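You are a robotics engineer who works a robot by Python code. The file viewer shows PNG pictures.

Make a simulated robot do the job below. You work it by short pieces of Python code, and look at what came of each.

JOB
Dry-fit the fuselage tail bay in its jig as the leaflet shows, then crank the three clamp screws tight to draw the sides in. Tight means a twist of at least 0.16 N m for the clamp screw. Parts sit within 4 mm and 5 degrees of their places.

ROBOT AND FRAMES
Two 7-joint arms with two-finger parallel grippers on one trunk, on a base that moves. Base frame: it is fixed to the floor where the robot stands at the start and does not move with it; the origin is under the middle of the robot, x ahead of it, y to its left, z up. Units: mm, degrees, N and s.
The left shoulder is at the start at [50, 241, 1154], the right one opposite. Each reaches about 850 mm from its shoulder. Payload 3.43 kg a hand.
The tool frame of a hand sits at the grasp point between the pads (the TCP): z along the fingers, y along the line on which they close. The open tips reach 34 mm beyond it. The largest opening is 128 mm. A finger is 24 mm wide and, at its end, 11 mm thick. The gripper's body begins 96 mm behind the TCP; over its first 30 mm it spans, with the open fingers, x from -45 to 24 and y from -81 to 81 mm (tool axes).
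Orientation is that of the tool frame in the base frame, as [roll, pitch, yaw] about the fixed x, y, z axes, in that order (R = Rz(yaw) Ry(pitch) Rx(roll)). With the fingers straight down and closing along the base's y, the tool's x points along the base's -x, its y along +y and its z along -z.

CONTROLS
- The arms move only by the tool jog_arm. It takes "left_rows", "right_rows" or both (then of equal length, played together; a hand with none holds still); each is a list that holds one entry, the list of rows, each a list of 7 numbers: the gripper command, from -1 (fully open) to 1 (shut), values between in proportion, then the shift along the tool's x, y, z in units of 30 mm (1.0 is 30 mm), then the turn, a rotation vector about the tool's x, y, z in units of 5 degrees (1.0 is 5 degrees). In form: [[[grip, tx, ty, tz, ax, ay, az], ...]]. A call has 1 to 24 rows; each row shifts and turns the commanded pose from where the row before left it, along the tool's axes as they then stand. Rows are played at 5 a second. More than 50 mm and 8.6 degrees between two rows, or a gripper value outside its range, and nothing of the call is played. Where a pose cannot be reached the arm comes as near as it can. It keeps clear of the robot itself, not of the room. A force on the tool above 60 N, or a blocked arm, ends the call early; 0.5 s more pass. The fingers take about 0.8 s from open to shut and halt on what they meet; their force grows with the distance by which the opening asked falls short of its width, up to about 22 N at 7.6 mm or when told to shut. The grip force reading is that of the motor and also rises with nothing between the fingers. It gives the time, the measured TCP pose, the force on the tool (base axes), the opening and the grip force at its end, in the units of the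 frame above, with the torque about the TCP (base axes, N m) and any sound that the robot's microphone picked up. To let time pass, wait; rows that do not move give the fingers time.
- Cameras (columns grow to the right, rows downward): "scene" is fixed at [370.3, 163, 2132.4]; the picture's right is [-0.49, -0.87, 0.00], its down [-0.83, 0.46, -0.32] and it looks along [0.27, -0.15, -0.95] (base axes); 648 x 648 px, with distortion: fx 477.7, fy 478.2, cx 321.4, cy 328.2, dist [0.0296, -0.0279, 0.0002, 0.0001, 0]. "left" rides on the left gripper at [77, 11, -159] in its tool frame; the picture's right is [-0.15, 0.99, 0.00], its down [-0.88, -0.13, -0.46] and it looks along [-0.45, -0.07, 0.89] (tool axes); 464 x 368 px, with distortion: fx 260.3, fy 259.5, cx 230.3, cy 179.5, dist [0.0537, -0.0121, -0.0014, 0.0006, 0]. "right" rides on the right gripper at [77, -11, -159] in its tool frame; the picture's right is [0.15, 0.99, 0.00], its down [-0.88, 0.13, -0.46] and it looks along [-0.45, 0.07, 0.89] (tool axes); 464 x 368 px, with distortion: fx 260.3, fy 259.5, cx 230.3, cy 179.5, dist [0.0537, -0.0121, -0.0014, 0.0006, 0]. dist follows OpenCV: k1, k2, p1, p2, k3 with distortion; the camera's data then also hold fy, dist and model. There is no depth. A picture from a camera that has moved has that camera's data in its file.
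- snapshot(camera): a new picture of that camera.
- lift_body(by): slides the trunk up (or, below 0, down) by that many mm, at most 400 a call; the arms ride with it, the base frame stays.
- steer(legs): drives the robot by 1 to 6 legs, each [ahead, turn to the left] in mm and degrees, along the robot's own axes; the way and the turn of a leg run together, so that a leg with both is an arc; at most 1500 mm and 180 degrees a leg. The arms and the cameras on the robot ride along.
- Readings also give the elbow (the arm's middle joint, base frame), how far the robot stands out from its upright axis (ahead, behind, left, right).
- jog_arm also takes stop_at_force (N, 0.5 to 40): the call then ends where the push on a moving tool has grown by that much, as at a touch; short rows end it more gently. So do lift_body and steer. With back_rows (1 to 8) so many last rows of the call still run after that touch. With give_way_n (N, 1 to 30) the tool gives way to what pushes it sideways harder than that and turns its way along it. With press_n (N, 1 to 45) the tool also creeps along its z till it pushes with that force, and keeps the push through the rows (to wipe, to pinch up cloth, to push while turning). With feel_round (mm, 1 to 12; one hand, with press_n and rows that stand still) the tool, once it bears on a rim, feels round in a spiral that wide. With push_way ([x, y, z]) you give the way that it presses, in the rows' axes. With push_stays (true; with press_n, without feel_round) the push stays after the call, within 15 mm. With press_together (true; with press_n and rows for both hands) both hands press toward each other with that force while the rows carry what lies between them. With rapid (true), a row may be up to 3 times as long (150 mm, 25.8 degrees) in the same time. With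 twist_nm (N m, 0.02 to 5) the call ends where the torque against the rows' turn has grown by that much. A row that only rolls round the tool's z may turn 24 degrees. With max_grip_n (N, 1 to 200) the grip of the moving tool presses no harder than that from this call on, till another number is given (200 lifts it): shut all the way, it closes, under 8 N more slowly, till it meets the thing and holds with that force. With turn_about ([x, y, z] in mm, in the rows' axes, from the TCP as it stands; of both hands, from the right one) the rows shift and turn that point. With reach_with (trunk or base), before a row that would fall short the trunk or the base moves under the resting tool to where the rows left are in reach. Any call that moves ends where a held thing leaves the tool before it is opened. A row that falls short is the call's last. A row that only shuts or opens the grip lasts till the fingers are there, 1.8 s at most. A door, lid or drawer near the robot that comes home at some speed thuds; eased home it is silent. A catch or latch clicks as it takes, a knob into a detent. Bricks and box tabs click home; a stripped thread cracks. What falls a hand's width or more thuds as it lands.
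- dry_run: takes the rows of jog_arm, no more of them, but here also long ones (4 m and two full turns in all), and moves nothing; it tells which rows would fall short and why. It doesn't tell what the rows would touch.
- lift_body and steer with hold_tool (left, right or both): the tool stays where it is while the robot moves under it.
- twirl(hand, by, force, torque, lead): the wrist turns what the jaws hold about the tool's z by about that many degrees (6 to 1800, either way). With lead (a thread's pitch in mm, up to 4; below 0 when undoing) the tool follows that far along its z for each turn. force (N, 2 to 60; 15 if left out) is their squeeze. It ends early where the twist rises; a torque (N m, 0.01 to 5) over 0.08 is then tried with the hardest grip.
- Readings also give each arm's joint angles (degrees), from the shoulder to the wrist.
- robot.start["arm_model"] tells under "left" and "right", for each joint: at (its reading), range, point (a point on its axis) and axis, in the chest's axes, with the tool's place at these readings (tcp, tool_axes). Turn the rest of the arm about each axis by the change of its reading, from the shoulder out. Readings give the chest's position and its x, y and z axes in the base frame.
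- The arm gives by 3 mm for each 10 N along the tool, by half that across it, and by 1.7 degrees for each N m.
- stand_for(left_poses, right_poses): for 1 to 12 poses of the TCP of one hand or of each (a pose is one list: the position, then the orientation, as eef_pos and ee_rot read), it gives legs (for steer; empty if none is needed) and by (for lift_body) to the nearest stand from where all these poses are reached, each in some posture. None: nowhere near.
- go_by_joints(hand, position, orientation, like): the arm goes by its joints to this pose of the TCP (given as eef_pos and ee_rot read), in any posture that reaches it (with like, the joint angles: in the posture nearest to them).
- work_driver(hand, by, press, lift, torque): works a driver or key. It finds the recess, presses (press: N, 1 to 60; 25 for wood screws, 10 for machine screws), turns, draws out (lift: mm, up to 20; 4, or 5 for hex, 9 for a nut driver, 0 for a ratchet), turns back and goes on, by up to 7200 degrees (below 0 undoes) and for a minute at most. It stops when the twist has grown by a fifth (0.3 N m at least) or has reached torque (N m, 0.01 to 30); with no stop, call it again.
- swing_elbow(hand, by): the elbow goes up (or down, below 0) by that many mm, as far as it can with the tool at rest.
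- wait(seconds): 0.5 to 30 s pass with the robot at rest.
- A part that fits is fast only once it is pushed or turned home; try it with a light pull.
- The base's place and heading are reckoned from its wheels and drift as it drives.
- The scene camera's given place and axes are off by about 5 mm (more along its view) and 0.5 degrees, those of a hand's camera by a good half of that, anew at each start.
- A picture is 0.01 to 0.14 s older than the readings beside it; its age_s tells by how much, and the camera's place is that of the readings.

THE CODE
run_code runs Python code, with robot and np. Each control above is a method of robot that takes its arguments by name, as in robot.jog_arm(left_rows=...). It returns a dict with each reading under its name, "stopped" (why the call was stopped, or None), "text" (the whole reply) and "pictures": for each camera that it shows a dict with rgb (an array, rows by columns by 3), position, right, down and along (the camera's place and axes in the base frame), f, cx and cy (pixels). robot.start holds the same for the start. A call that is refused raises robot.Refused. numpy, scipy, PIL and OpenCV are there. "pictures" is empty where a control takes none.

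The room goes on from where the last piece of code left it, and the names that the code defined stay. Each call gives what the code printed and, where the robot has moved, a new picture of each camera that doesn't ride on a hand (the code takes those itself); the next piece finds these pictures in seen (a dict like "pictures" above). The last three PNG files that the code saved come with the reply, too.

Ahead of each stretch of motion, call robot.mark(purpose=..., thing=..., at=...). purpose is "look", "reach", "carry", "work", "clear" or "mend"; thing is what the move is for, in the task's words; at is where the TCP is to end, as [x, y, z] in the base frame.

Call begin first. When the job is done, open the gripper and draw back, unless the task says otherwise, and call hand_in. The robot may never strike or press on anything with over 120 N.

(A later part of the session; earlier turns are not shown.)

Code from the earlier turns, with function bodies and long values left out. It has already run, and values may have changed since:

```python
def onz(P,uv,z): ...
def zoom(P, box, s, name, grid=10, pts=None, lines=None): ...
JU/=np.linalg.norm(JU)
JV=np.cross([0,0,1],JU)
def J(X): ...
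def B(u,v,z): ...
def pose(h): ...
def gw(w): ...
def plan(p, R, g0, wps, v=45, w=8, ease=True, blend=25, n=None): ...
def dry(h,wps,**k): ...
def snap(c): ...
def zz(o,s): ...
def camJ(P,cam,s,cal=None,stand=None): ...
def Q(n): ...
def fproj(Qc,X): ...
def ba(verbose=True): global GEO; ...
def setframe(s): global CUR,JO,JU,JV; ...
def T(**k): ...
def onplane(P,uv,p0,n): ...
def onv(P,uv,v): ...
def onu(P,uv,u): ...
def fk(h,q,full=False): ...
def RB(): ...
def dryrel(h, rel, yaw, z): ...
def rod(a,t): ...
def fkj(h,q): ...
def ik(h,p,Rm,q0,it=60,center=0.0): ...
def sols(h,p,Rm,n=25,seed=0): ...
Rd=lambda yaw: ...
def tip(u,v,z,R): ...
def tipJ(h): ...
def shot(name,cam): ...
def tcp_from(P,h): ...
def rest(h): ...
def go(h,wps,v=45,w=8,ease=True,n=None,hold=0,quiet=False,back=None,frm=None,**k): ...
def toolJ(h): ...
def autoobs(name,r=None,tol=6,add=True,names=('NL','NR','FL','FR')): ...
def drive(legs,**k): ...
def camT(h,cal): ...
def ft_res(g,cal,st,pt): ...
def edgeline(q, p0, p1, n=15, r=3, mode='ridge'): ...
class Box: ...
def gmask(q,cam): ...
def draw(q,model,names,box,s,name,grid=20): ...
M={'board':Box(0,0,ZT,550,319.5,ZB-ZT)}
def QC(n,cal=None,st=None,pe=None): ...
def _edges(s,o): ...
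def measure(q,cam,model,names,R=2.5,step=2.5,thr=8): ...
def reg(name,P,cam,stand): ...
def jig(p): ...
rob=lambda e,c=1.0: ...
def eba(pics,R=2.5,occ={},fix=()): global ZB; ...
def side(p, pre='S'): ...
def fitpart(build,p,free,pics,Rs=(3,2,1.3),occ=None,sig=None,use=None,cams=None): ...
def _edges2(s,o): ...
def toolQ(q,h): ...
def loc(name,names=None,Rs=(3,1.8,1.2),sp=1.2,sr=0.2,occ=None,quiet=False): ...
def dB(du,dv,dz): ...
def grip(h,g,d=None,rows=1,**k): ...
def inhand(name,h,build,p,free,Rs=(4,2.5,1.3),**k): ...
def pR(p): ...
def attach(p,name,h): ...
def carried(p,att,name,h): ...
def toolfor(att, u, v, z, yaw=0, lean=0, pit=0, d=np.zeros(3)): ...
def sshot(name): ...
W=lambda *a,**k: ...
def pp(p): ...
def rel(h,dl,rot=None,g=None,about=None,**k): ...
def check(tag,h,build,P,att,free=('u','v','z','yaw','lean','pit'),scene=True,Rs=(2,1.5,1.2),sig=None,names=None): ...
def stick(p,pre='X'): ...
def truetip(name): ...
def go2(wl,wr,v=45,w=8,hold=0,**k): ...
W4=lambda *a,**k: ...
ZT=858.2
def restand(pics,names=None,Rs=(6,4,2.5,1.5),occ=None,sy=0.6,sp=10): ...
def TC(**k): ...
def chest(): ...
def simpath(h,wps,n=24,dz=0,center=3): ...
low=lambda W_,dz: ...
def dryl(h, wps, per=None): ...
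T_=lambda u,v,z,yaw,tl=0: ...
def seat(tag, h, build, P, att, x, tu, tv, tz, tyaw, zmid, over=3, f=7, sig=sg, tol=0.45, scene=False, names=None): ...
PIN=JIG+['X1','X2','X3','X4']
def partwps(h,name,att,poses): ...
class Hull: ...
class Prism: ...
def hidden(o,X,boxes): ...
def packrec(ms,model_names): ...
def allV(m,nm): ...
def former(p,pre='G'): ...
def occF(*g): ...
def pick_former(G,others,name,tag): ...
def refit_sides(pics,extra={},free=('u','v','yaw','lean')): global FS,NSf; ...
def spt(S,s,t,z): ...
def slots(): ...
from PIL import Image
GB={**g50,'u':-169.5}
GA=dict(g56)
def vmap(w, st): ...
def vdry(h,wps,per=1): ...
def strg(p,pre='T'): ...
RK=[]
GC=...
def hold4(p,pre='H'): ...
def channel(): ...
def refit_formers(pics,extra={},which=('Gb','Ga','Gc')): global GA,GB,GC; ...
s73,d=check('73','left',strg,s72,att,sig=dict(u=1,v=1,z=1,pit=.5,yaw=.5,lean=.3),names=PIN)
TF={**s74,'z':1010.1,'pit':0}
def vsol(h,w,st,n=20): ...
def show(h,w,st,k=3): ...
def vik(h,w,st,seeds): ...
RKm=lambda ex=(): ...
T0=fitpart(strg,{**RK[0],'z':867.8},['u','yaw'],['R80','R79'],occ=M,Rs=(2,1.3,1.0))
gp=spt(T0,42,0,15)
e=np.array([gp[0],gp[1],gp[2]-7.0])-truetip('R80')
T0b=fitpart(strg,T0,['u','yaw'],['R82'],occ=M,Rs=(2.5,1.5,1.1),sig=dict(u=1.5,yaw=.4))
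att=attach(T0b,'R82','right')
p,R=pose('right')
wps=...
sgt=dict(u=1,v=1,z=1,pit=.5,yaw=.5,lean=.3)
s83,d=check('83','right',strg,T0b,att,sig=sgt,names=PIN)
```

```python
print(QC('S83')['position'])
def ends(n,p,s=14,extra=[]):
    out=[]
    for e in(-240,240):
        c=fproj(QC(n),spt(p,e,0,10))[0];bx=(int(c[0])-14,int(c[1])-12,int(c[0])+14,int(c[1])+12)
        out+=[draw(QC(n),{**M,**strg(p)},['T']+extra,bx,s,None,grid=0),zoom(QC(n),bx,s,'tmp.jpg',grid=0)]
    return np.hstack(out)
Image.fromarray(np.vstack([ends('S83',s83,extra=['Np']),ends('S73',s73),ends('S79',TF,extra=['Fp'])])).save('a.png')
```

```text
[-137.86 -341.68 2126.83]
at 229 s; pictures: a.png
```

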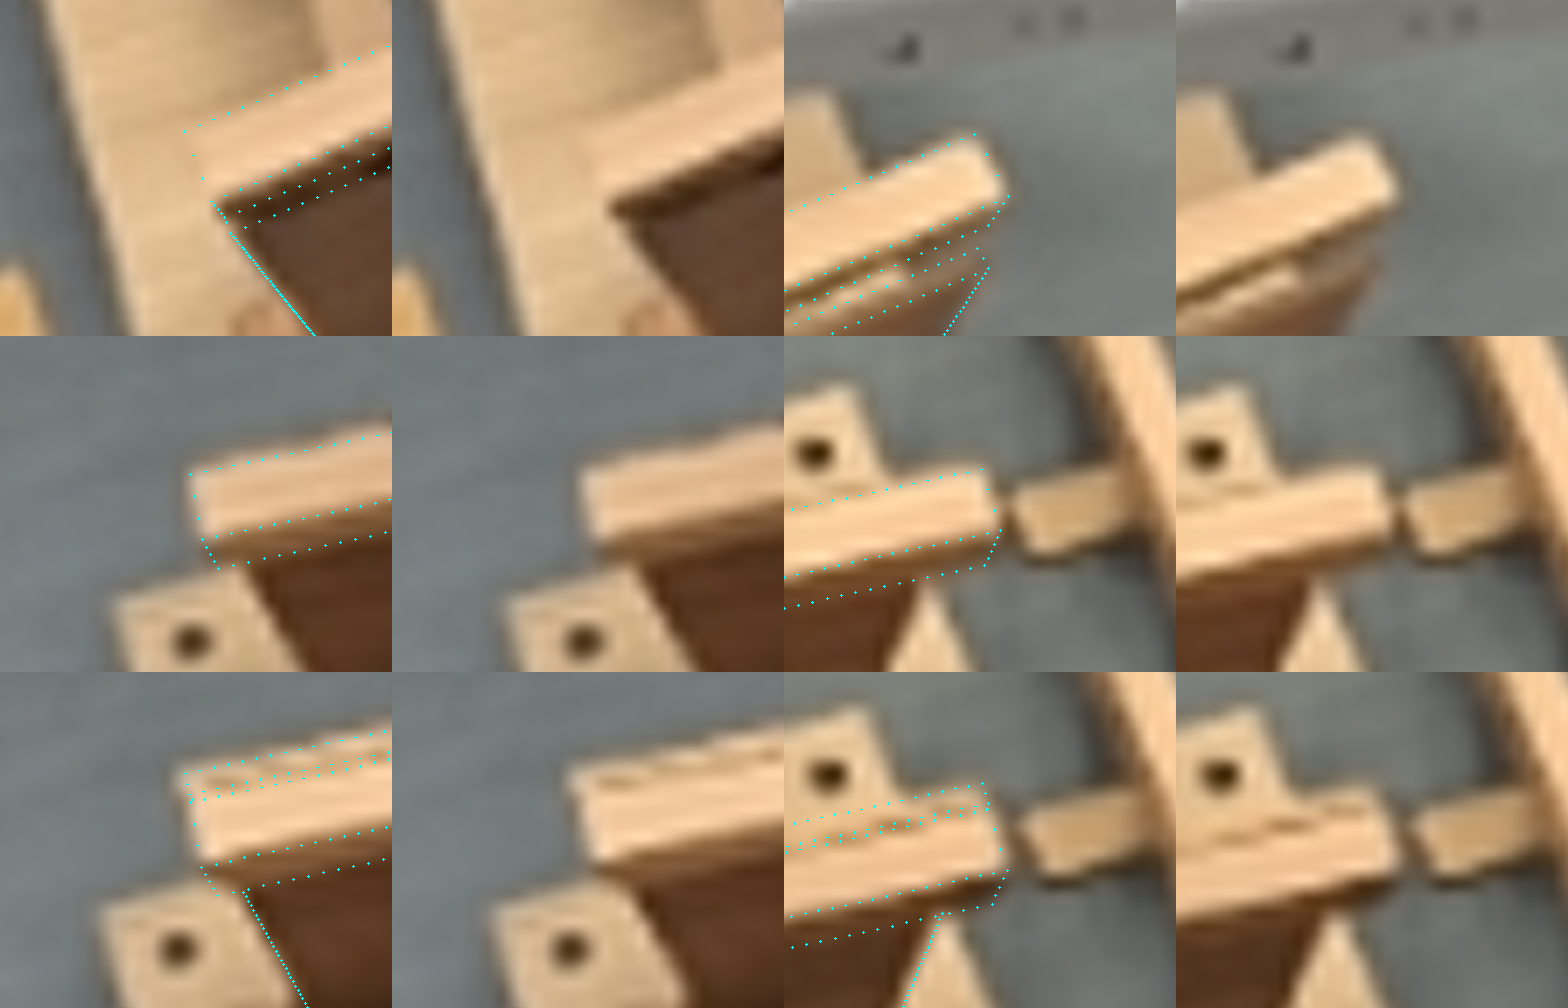

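```python
att=attach({**s83,'z':1035.6,'pit':0.15,'lean':0.15},'R83','right')
wps=partwps('right','R83',att,[(-0.9,-69.1,1033,5.08),(-0.9,-69.1,1028.5,5.08)])
r=go('right',wps,v=3,ease=False,stop_at_force=3)
s84,d=check('84','right',strg,s83,att,sig=sgt,names=PIN)
```

```text
t=229.7 stopped=None
 right J=[  41.21  -66.06 1072.9 ] rot=[-179.5, 0.1, 85.4] F=[-0.4, -0.4, -0.1] T=[0.04, 0.0, 0.02] w=10.8 gf=22.6 q=[112.8, 6.7, -101.9, 90.9, -66.8, 81.5, -15.4] 
  tip [  40.62  -66.66 1038.86] err [0.55 0.36 1.27] rot [-0.23  0.09  0.07] settle [-0.61 -0.27 -0.04] cmd-meas before [ 0.05  3.16 -0.57]
   ["right joints allow a turn about the tool's z of: [220.0, -160.0]"]
R84 n 410 med 0.21 true tip [  40.34  -65.87 1038.49] true-reckoned [-0.28  0.79 -0.38] rot [-0.01  0.04  0.16]
carried u=-1.13 v=-69.37 z=1029.82 yaw=5.22 lean=-0.06 pit=-0.15
{'R84': (42, 0.32), 'S84': (160, 0.19)}
u=-1.13(0.89) v=-69.22(0.15) z=1028.16(0.74) yaw=5.20(0.12) lean=0.13(0.28) pit=-0.31(0.44)
at 230 s; pictures: scene
```

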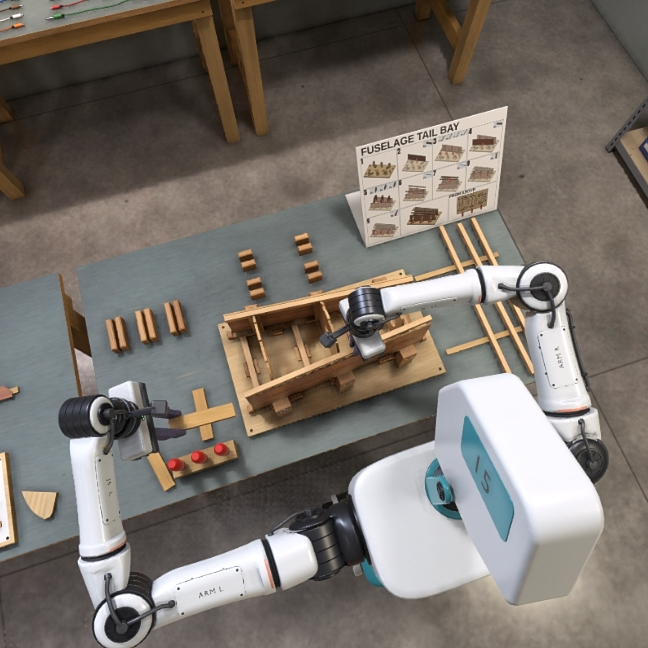

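```python
wps=partwps('right','R84',att,[(-0.9,-69.0,1026,5.05),(-0.9,-69.0,1016.5,5.05)])
r=go('right',wps,v=2.2,ease=False,stop_at_force=2.5)
s85,d=check('85','right',strg,s84,att,sig=sgt,names=PIN)
draw(QC('R85'),{**M,**strg(s85)},['T','Np','Ga'],(150,0,330,240),4,'a.png')
Image.fromarray(ends('S85',s85,extra=['Np'])).save('b.png')
```

```text
t=231.9 stopped=stopped in row 7 (right hand): the force on the tool changed by as much as was asked; the commanded pose now lies on the row's line, as far along as the tool got
 right J=[  39.95  -65.77 1061.1 ] rot=[-179.5, 0.1, 85.4] F=[-0.4, -0.4, 0.4] T=[-0.01, -0.02, -0.02] w=10.8 gf=21.9 q=[111.7, 6.6, -102.6, 91.1, -67.8, 80.4, -15.2] 
  tip [  40.17  -65.28 1027.12] err [-0.77  1.14  1.69] rot [-0.12  0.    0.11] settle [0.24 0.79 0.02] cmd-meas before [-0.55 -0.36 -1.27]
   ["right joints allow a turn about the tool's z of: [220.0, -160.0]", "stopped in row 7 (right hand): the force on the tool changed by as much as was asked; the commanded pose now lies on the row's line, as far along as the tool got"]
R85 n 407 med 0.22 true tip [  40.1   -64.85 1027.31] true-reckoned [-0.08  0.43  0.19] rot [-0.05  0.05  0.18]
carried u=-1.38 v=-68.32 z=1018.68 yaw=5.18 lean=-0.03 pit=-0.10
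{'R85': (36, 0.32), 'S85': (154, 0.14)}
u=-1.41(0.90) v=-68.15(0.15) z=1017.07(0.74) yaw=5.11(0.12) lean=0.09(0.29) pit=-0.31(0.45)
at 232 s; pictures: scene, a.png, b.png
```

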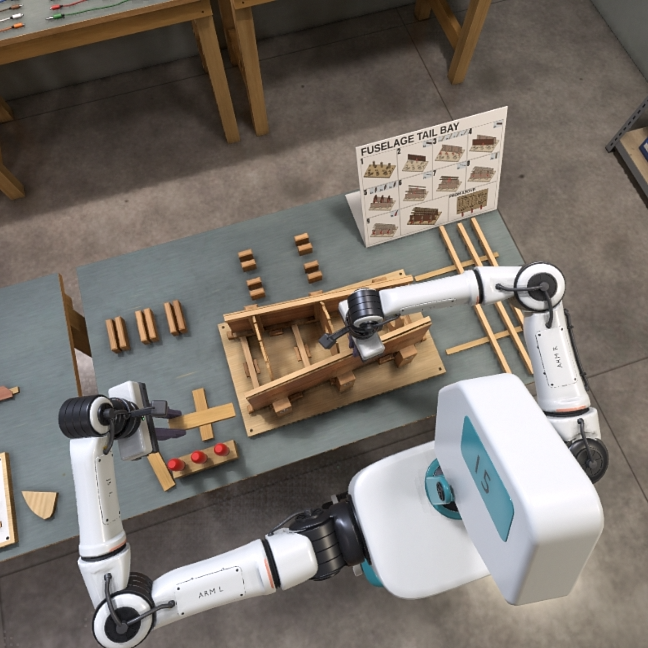

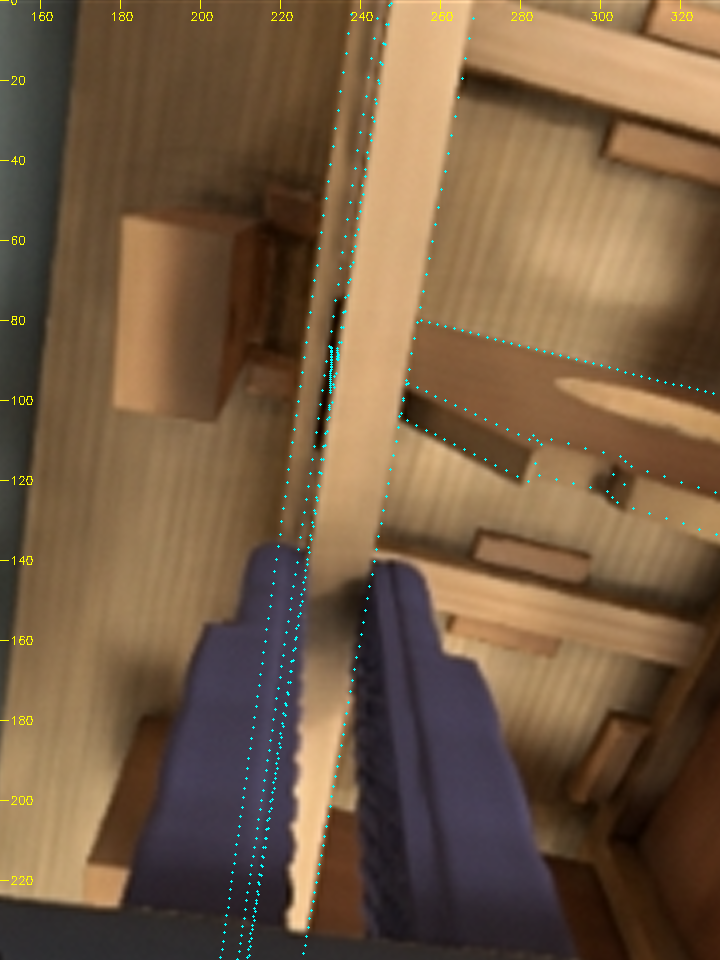

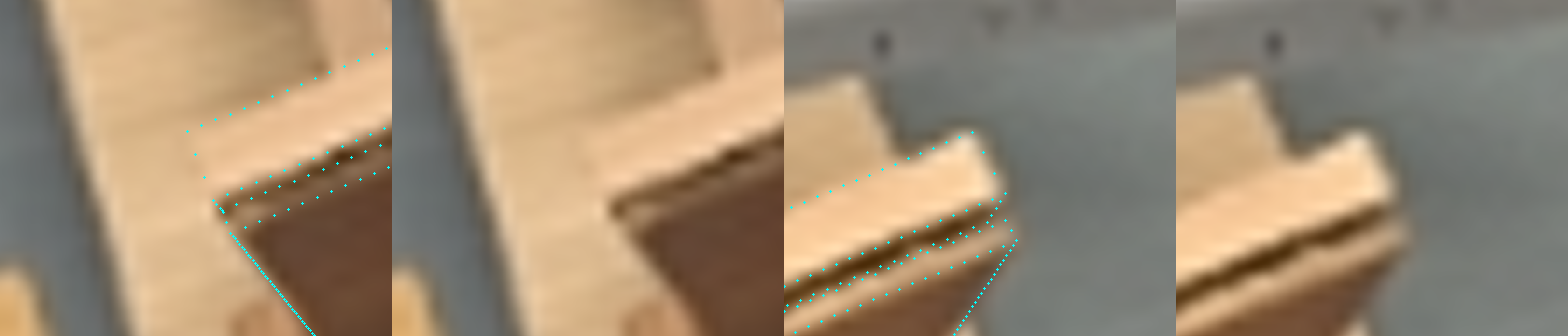

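```python
grip('right',gw(18),rows=2)
shot('R86','right');sshot('S86');loc('R86',names=PIN,occ={**M,**strg({**s85,'z':1011})})
for z0 in (1010,1014):
    s86=fitpart(strg,{**s85,'z':z0,'pit':0,'lean':0},['u','v','z','yaw','pit'],['R86','S86'],Rs=(2,1.5,1.1),sig=dict(u=2,v=1,z=4,pit=1,yaw=.3))
draw(QC('R86'),{**M,**strg(s86)},['T','Np','Ga'],(150,0,330,240),4,'a.png')
Image.fromarray(np.vstack([ends('S85',s85,extra=['Np']),ends('S86',s86,extra=['Np'])])).save('b.png')
```

```text
t=233.2 stopped=None
 right J=[  39.93  -65.67 1061.3 ] rot=[-179.5, 0.1, 85.4] F=[0.4, 0.3, 0.0] T=[0.04, -0.05, 0.02] w=18.0 gf=0.2 q=[111.7, 6.6, -102.6, 91.1, -67.8, 80.5, -15.2] tip [  40.01  -65.96 1027.3 ]
R86 n 390 med 0.22 true tip [  40.06  -64.81 1027.31] true-reckoned [-0.09  0.37  0.08] rot [-0.03  0.06  0.14]
{'R86': (64, 0.37), 'S86': (113, 0.25)}
u=-1.31(1.46) v=-68.34(0.19) z=1010.87(1.20) yaw=4.97(0.14) pit=-0.70(0.63)
{'R86': (67, 0.35), 'S86': (113, 0.23)}
u=-1.28(1.46) v=-68.37(0.18) z=1011.38(1.19) yaw=4.97(0.13) pit=-0.71(0.62)
at 233 s; pictures: scene, a.png, b.png
```

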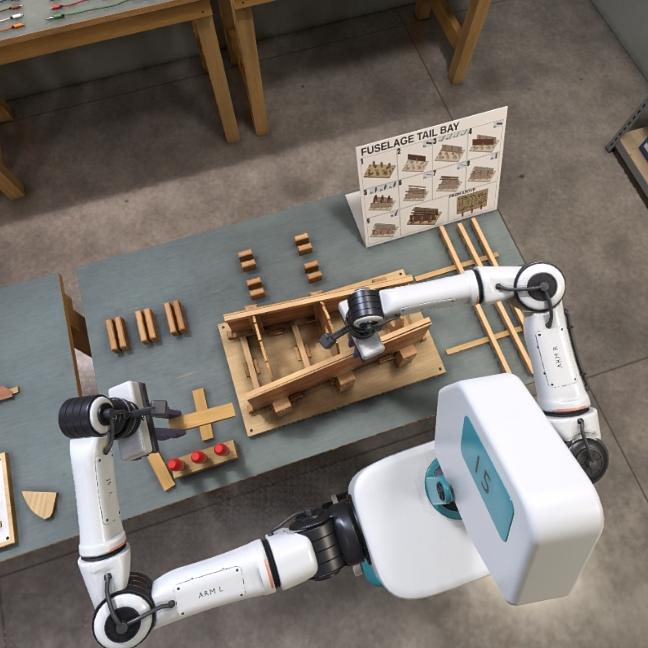

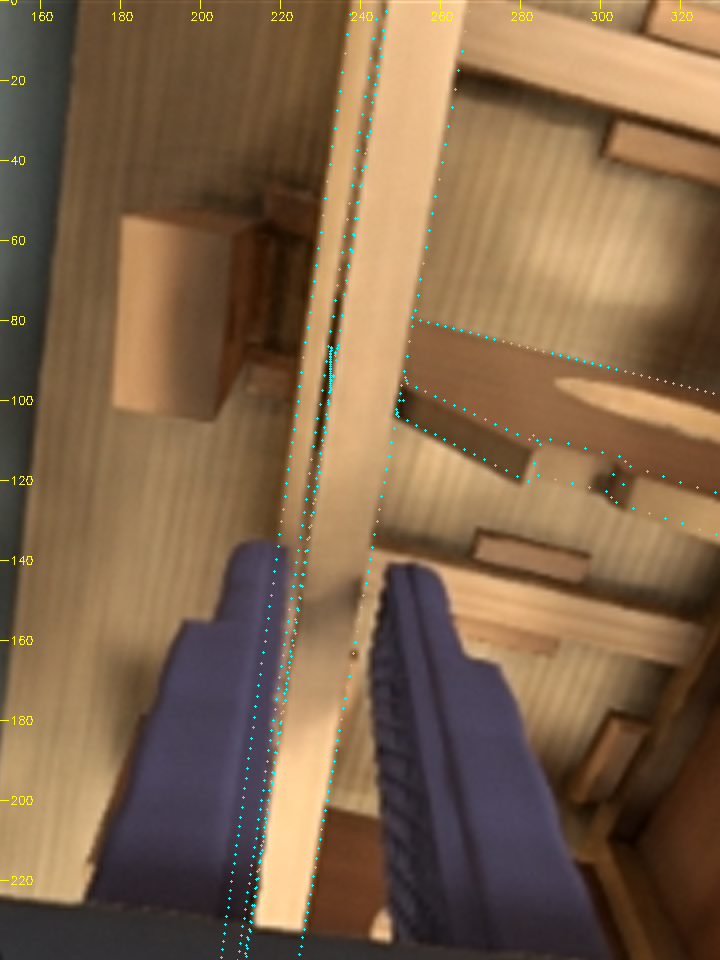

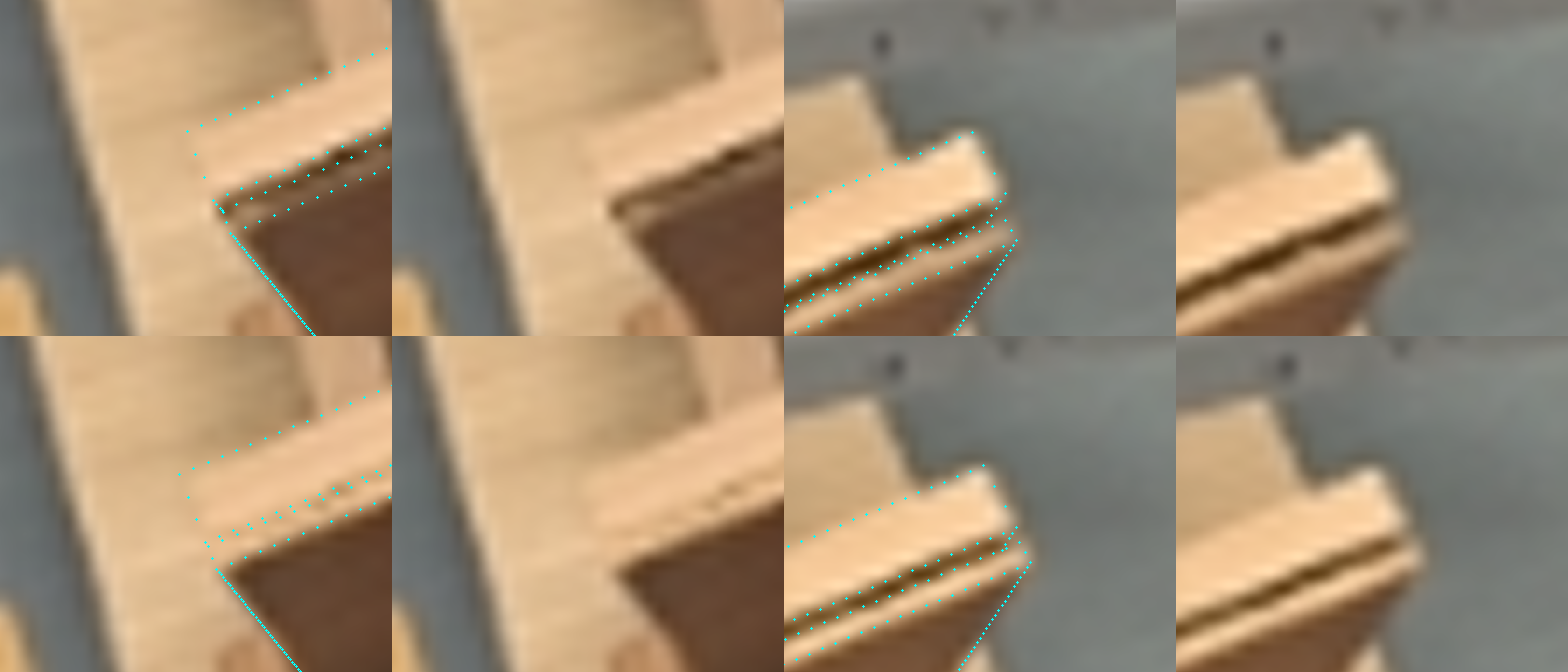

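```python
TN={**s86,'z':1010.5,'pit':0,'yaw':5.1};M.update(strg(TN,'TN'))
t0=tipJ('right')
robot.mark(purpose='clear',thing='near longeron',at=list(B(t0[0],t0[1],1115)))
gp=spt(RK[1],42,0,15)
wps=[T_(t0[0]+3,t0[1]-2,1080,-85),T_(200,-30,1085,-45),T_(385,40,1075,0)+(gw(30),)]
tx=dry('right',wps,n=24);print(tx)
if tx.startswith('every'):
    robot.mark(purpose='reach',thing='first top stringer',at=list(B(gp[0],gp[1],907)))
    go('right',wps,v=42)
    shot('R87','right');autoobs('R87');loc('R87',names=PIN,occ={**M,**RKm((0,))})
    draw(QC('R87'),{**M,**RKm((0,))},list(M)+list(RKm((0,))),(0,0,464,368),2.5,'a.png')
    a=draw(QC('R87'),M,['TN','Np','TF','Fp','Gc'],(350,40,464,220),6,None);b=zoom(QC('R87'),(350,40,464,220),6,'tmp.jpg')
    Image.fromarray(np.hstack([a,b])).save('b.png')
```

```text
every row is in reach
t=236.9 stopped=None
 right J=[ 385.41   39.29 1108.8 ] rot=[179.8, -0.2, 170.1] F=[-0.3, 0.0, 0.1] T=[0.01, 0.01, -0.01] w=30.1 gf=0.0 q=[108.7, 49.2, -96.3, 83.0, -78.6, 99.4, -146.0] 
  tip [ 386.49   39.59 1074.69] err [ 1.52 -0.27 -0.31] rot [ 0.09  0.22 -0.31] settle [ 1.11  0.44 -0.11] cmd-meas before [ 0.02 -0.1  -0.1 ]
   ["right joints allow a turn about the tool's z of: [320.0, -20.0]"]
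R87 [('FR', 0.81, array([-0.18, -0.68]))]
R87 n 312 med 0.41 true tip [ 386.37   39.81 1075.  ] true-reckoned [-0.12  0.22  0.3 ] rot [ 0.05 -0.09  0.05]
at 237 s; pictures: scene, a.png, b.png
```

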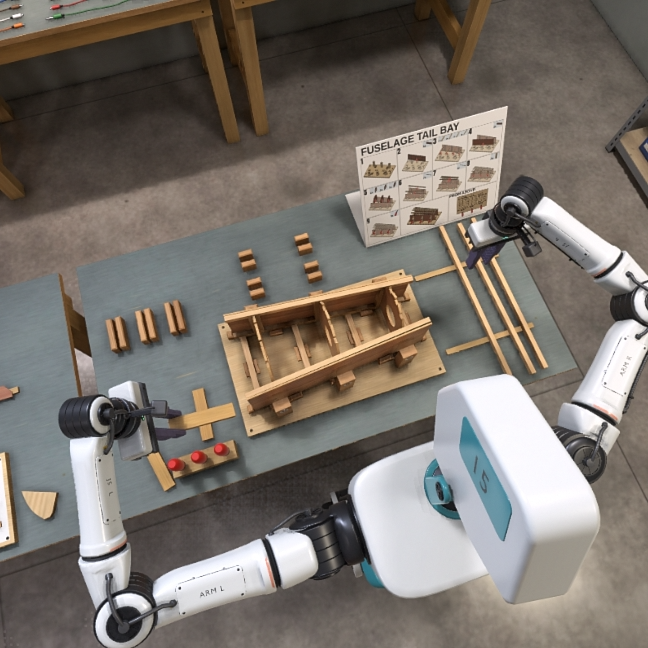

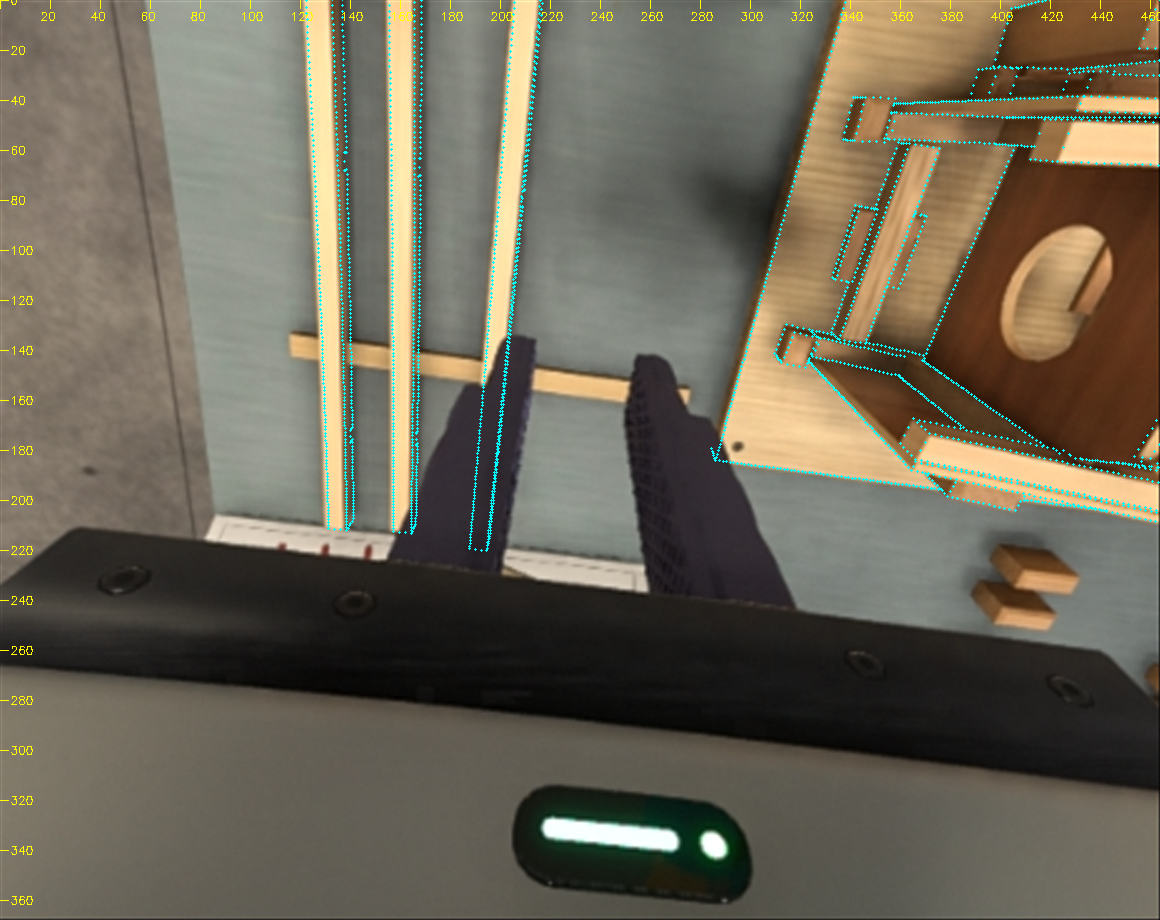

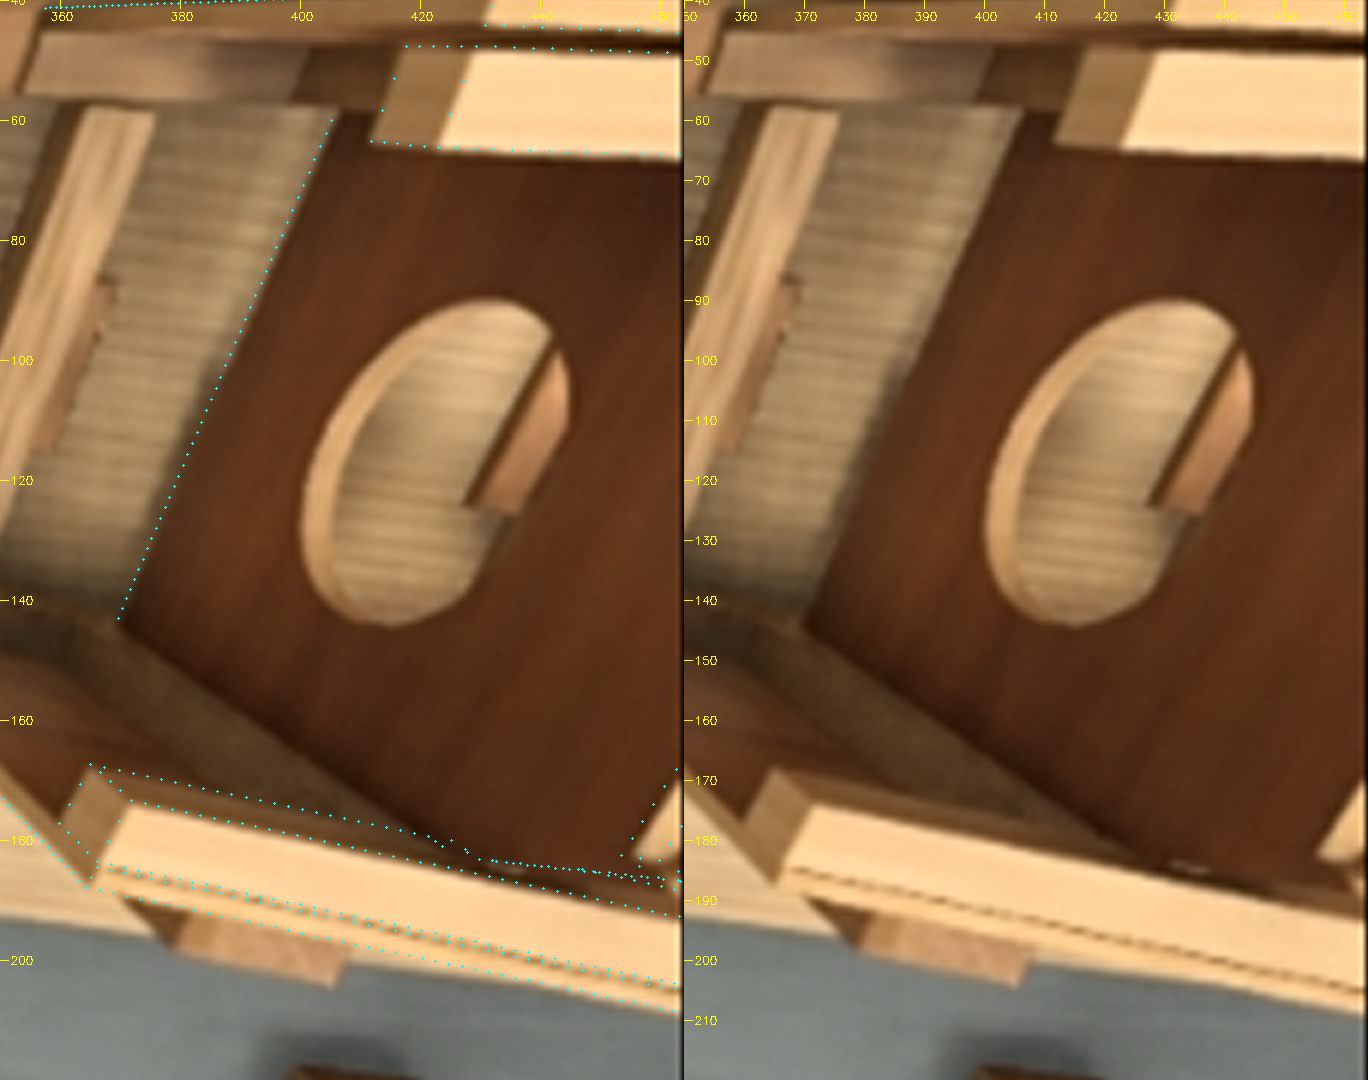

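```python
def pick_str(i,tag,done,pre=[],depth=11):
    global att
    p0={**RK[i],'z':868.2};gp=spt(p0,42,0,15);yw=p0['yaw']-90
    wps=pre+[T_(gp[0],gp[1]-2,960,yw)+(gw(28),),T_(gp[0],gp[1],897,yw)]
    tx=dry('right',wps,n=24);print(tx)
    if not tx.startswith('every'): return
    robot.mark(purpose='reach',thing='top stringer',at=list(B(gp[0],gp[1],906)))
    go('right',wps,v=42,quiet=True)
    n='R'+tag+'a';shot(n,'right');autoobs(n);oc={**M,**RKm(done),**BARS}
    loc(n,names=PIN+list(BARS),occ=oc)
    p1=fitpart(strg,p0,['u','yaw'],[n],occ={k:v for k,v in oc.items() if k!='T%d'%i},Rs=(3,2,1.3,1.0))
    gp=spt(p1,42,0,15);e=np.array([gp[0],gp[1],gp[2]-depth+1])-truetip(n);print('e',e)
    rel('right',[(e[0],e[1],e[2]*.5),e],g=gw(24),v=9,quiet=True)
    grip('right',1.0)
    n='R'+tag+'b';shot(n,'right');autoobs(n);loc(n,names=PIN+list(BARS),occ=oc)
    p2=fitpart(strg,p1,['u','yaw'],[n],occ={k:v for k,v in oc.items() if k!='T%d'%i},Rs=(3,2,1.3,1.0),sig=dict(u=1.5,yaw=.4))
    att=attach(p2,n,'right');print(att)
    draw(QC(n),{**oc,**strg(p2,'T%d'%i)},list(oc),(0,0,464,368),2.5,'a.png')
    return p2
def bars(p,pre='bar'):
    return {pre+str(i):Box(p['u'],p['v%d'%i],ZT,p['L'],p['w'],p['h'],0,0) for i in range(2)}
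bp=dict(u=424,v0=-112,v1=117,L=262,w=15,h=10)
print(onz(QC('R79'),(232,101),868),onz(QC('R79'),(81,76),868),onz(QC('R79'),(216,208),868),onz(QC('R79'),(94,192),868))
```

```text
[ 301.64 -108.77  868.  ] [ 558.03 -108.81  868.  ] [301.55 120.43 868.  ] [557.82 118.95 868.  ]
at 237 s; pictures: none, as the robot has not moved
```

```python
bp=dict(u=429.8,v0=-108.8,v1=119.7,L=256,w=15,h=10)
bp=fitpart(bars,bp,['u','v0','v1','L','w','h'],['R79','R80','R81','R87','L63b','L64','L66','L78'],occ={**M,**RKm()},Rs=(2.5,1.5,1.1))
BARS=bars(bp)
T1=pick_str(1,'88',(0,))
```

```text
{'R79': (164, 0.11), 'R80': (95, 0.53), 'R81': (5, 0.9), 'R87': (107, 0.14), 'L63b': (175, 0.17), 'L64': (185, 0.14), 'L66': (163, 0.34), 'L78': (152, 0.15)}
u=430.75(0.31) v0=-107.61(0.07) v1=122.30(0.14) L=259.87(0.56) w=14.70(0.11) h=7.68(0.32)
every row is in reach
R88a []
R88a n 163 med 0.18 true tip [429.5   55.36 895.27] true-reckoned [0.05 1.4  0.44] rot [ 0.06 -0.13  0.09]
{'R88a': (119, 0.26)}
u=430.02(0.09) yaw=89.89(0.08)
e [  0.6   -1.13 -22.07]
t=240.4 stopped=None
 right J=[428.02  54.05 908.2 ] rot=[-179.9, 0.0, 170.7] F=[0.5, -0.2, -0.5] T=[-0.02, -0.05, 0.01] w=11.0 gf=21.7 q=[89.2, 51.4, -103.3, 78.9, -87.9, 76.2, -153.2] tip [428.08  54.05 874.2 ]
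R88b []
R88b n 155 med 0.20 true tip [428.65  55.54 874.6 ] true-reckoned [-0.66  0.87  0.52] rot [-0.01 -0.07  0.11]
{'R88b': (57, 0.23)}
u=428.64(0.10) yaw=90.04(0.13)
(array([43.31,  0.3 , 40.36]), array([[-1.  , -0.01, -0.  ],
       [-0.01,  1.  , -0.  ],
       [ 0.  , -0.  , -1.  ]]))
at 240 s; pictures: scene, a.png
```

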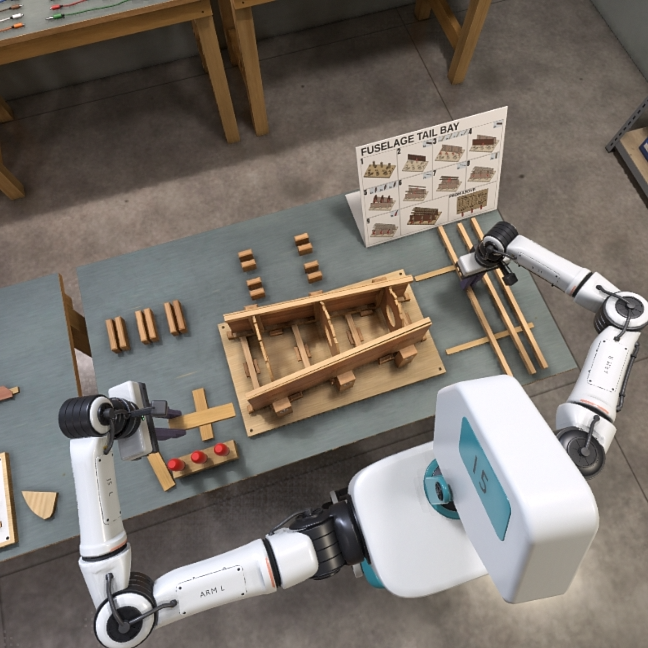

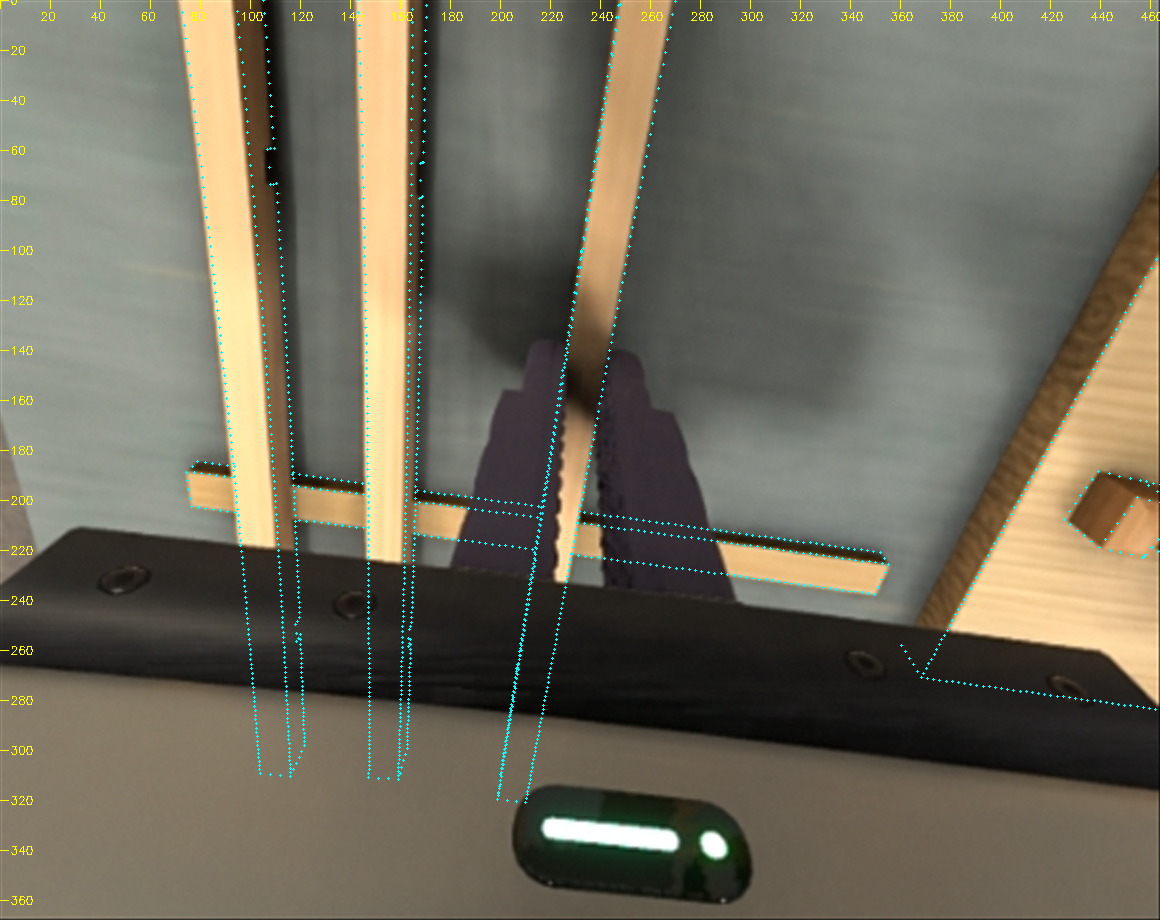

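```python
T1['z']=866.3;att=attach(T1,'R88b','right');d=np.zeros(3)
sshot('S88')
refit_formers(['R83','R85','R86','S88','R87','L78'],{},which=('Ga','Gc'))
refit_formers(['S88','L78','L79'],{},which=('Gb',))
def topline(k):
    P=np.array([spt(G,k*G['m'],0,G['hm'] if k else G['hc']) for G in(GB,GA,GC)])
    a,b=np.polyfit(P[:,0],P[:,1],1);u0=np.mean(P[:,0]-[-170,0,170])
    print('notches',P.round(1).tolist(),'resid',(P[:,1]-a*P[:,0]-b).round(2))
    return u0,a*u0+b,P[:,2].mean()-4,np.degrees(np.arctan(a))
tu,tv,tz,ty=topline(1);print(tu,tv,tz,ty)
def carry_str(p,tu,tv,tz,ty,tag):
    zc=max(1080,tz+34)
    wps=[W(p['u'],p['v']-1,900,p['yaw']),W(p['u']-5,p['v']-5,1000,p['yaw']),W(p['u']-40,-5,zc,80),W(190,-10,zc+4,42),W(35,tv-3,zc,ty+6),W(tu,tv,tz+28,ty),W(tu,tv,tz+18,ty)]
    tx=dry('right',wps,n=24);print(tx)
    if not tx.startswith('every'): return
    robot.mark(purpose='carry',thing='top stringer',at=list(W(tu,tv,tz,ty)[0]))
    go('right',wps,v=34,w=7)
    s,d_=check(tag,'right',strg,p,att,sig=sgt,names=PIN)
    draw(QC('R'+tag),{**M,**strg(s)},list(M)+['T'],(0,0,464,368),2.5,'a.png')
    Image.fromarray(ends('S'+tag,s)).save('b.png')
    return s
s89=carry_str(T1,tu,tv,tz,ty,'89')
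```

```text
{'R83': (152, 0.17), 'R85': (165, 0.21), 'R86': (160, 0.19), 'S88': (31, 0.1), 'L78': (72, 0.29)}
u=-1.17(0.16) v=9.07(0.13) yaw=90.04(0.07) lean=0.16(0.06)
Ga shoulders [  -0.88   86.32 1014.2 ] [  -0.77  -68.18 1014.2 ]
{'R83': (5, 0.03), 'R85': (6, 0.02), 'R86': (5, 0.03), 'S88': (24, 0.09), 'R87': (37, 0.11), 'L78': (64, 0.24)}
u=170.37(0.23) v=9.71(0.33) yaw=89.80(0.23) lean=-0.22(0.10)
Gc shoulders [ 170.11   71.96 1014.2 ] [ 169.68  -52.53 1014.2 ]
{'S88': (41, 0.12), 'L78': (52, 0.44), 'L79': (41, 0.34)}
u=-170.36(0.19) v=7.71(0.47) yaw=89.69(0.19) lean=0.14(0.14)
Gb shoulders [-169.56  100.01 1014.2 ] [-170.56  -84.59 1014.2 ]
notches [[-169.7, 58.3, 1044.3], [-0.8, 52.1, 1044.3], [169.9, 45.2, 1044.3]] resid [-0.1   0.21 -0.1 ]
-0.19614299691558423 51.86427586590296 1040.299256977533 -2.1953111740594937
every row is in reach
t=244.8 stopped=None
 right J=[  43.63   49.94 1102.2 ] rot=[180.0, -0.2, 78.3] F=[-0.5, -0.4, -0.2] T=[-0.02, 0.0, -0.02] w=11.0 gf=21.6 q=[108.5, -1.2, -99.6, 57.4, -68.9, 91.6, -30.8] 
  tip [  45.     49.51 1067.57] err [ 2.14 -0.65  0.97] rot [ 0.36 -0.08 -0.1 ] settle [ 1.55 -0.38 -0.63] cmd-meas before [ 0.76 -1.81 -1.32]
   ["right joints allow a turn about the tool's z of: [210.0, -140.0]"]
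R89 n 323 med 0.27 true tip [  44.12   50.69 1067.51] true-reckoned [-0.88  1.17 -0.06] rot [0.07 0.1  0.03]
carried u=0.78 v=52.45 z=1059.56 yaw=-2.26 lean=0.07 pit=0.46
{'R89': (59, 0.44), 'S89': (170, 0.17)}
u=0.69(0.95) v=52.62(0.12) z=1059.78(0.55) yaw=-1.89(0.14) lean=0.22(0.28) pit=0.32(0.38)
at 245 s; pictures: scene, a.png, b.png
```

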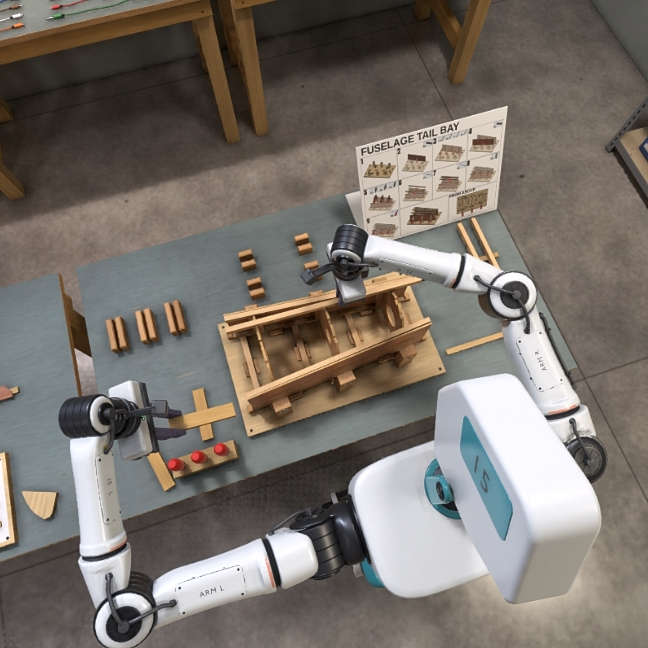

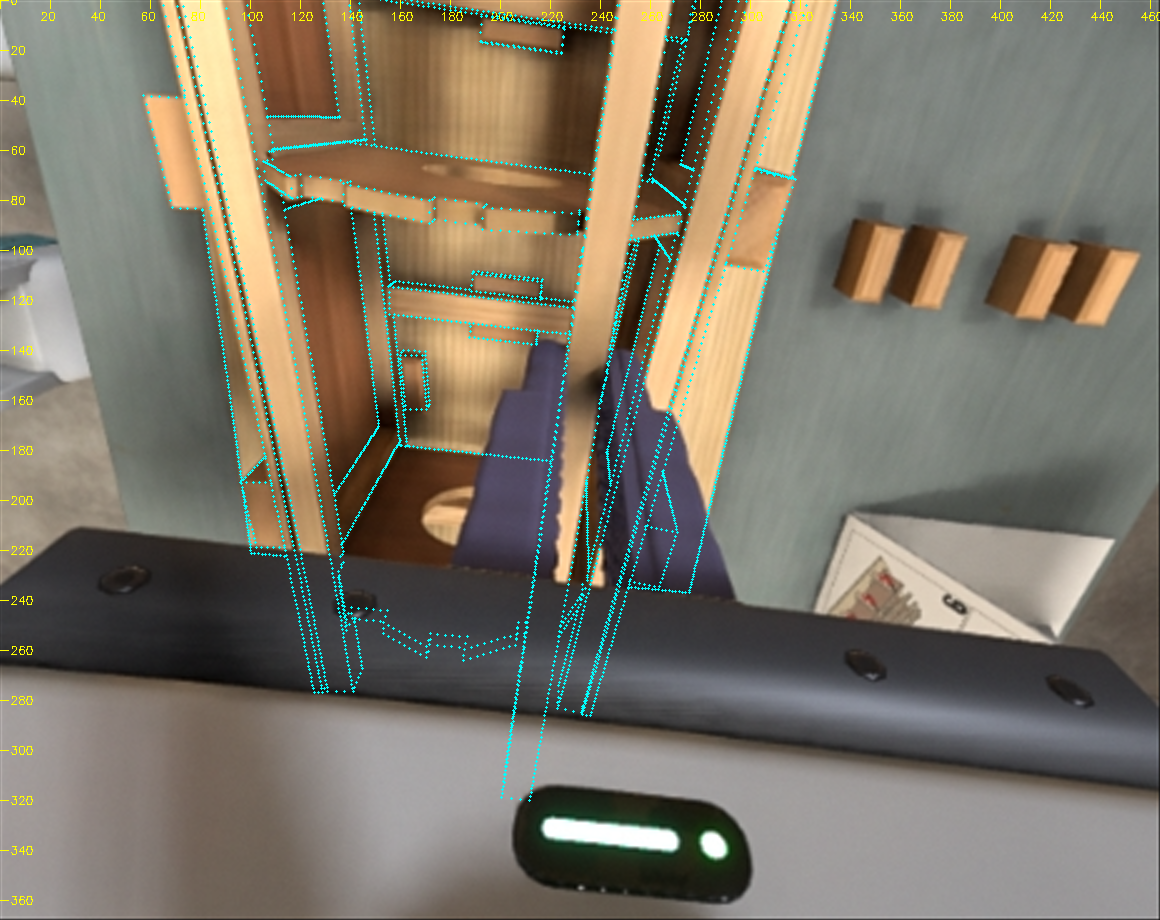

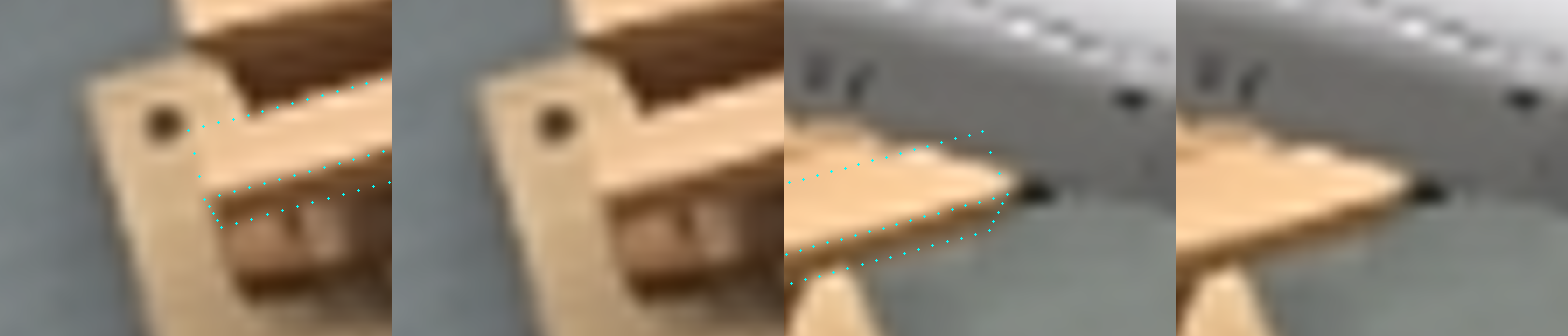

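```python
def seat_str(s,tu,tv,tz,ty,tag,prev):
    global att
    att=attach(s,prev,'right')
    wps=partwps('right',prev,att,[(tu,tv,tz+14,ty),(tu,tv,tz+7.5,ty)])
    r=go('right',wps,v=3.5,ease=False,stop_at_force=3)
    s1,_=check(tag+'a','right',strg,s,att,sig=sgt,names=PIN)
    if r['stopped']: return s1
    wps=partwps('right','R'+tag+'a',att,[(tu,tv,tz+5.5,ty),(tu,tv,tz-3,ty)])
    r=go('right',wps,v=2,ease=False,stop_at_force=4)
    s2,_=check(tag+'b','right',strg,s1,att,sig=sgt,names=PIN)
    draw(QC('R'+tag+'b'),{**M,**strg(s2)},['T','Ga','TF','TN'],(100,0,330,240),4,'a.png')
    Image.fromarray(ends('S'+tag+'b',s2)).save('b.png')
    return s2
s90=seat_str(s89,tu,tv,tz,ty,'90','R89')
```

```text
t=246.1 stopped=None
 right J=[  41.86   48.42 1091.3 ] rot=[-179.8, 0.3, 77.7] F=[0.2, 0.6, -0.7] T=[0.03, -0.01, -0.06] w=11.0 gf=22.3 q=[107.6, -1.6, -100.2, 57.9, -69.4, 91.0, -29.8] 
  tip [  42.28   46.69 1056.84] err [-1.89 -1.9   1.  ] rot [-0.21 -0.02 -0.26] settle [ 0.31 -1.58 -0.46] cmd-meas before [-2.14  0.65 -0.97]
   ["right joints allow a turn about the tool's z of: [210.0, -140.0]"]
R90a n 300 med 0.23 true tip [  41.84   48.39 1056.69] true-reckoned [-0.44  1.7  -0.14] rot [0.07 0.07 0.15]
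carried u=-1.49 v=50.64 z=1048.55 yaw=-2.34 lean=0.06 pit=-0.22
{'R90a': (59, 0.33), 'S90a': (179, 0.17)}
u=-1.40(0.88) v=50.62(0.12) z=1048.80(0.54) yaw=-2.37(0.13) lean=0.21(0.28) pit=-0.28(0.37)
t=248.2 stopped=stopped in row 7 (right hand): the force on the tool changed by as much as was asked; the commanded pose now lies on the row's line, as far along as the tool got
 right J=[  43.25   49.78 1082.8 ] rot=[-179.9, 0.1, 78.2] F=[0.5, 0.0, 0.4] T=[0.05, 0.0, -0.08] w=11.0 gf=21.7 q=[106.8, -1.3, -100.5, 58.2, -69.9, 90.2, -30.2] 
  tip [  43.43   49.53 1048.16] err [-0.24  1.45  2.74] rot [-0.1  -0.08  0.29] settle [ 0.15 -0.12 -0.64] cmd-meas before [ 1.89  1.9  -1.  ]
   ["right joints allow a turn about the tool's z of: [210.0, -140.0]", "stopped in row 7 (right hand): the force on the tool changed by as much as was asked; the commanded pose now lies on the row's line, as far along as the tool got"]
R90b n 291 med 0.26 true tip [  42.99   50.31 1048.51] true-reckoned [-0.44  0.78  0.36] rot [0.04 0.08 0.04]
carried u=-0.37 v=52.32 z=1040.48 yaw=-2.02 lean=0.07 pit=-0.08
{'R90b': (59, 0.33), 'S90b': (177, 0.17)}
u=-0.30(0.86) v=52.38(0.12) z=1040.45(0.54) yaw=-2.12(0.13) lean=0.23(0.28) pit=-0.13(0.37)
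at 248 s; pictures: scene, a.png, b.png
```

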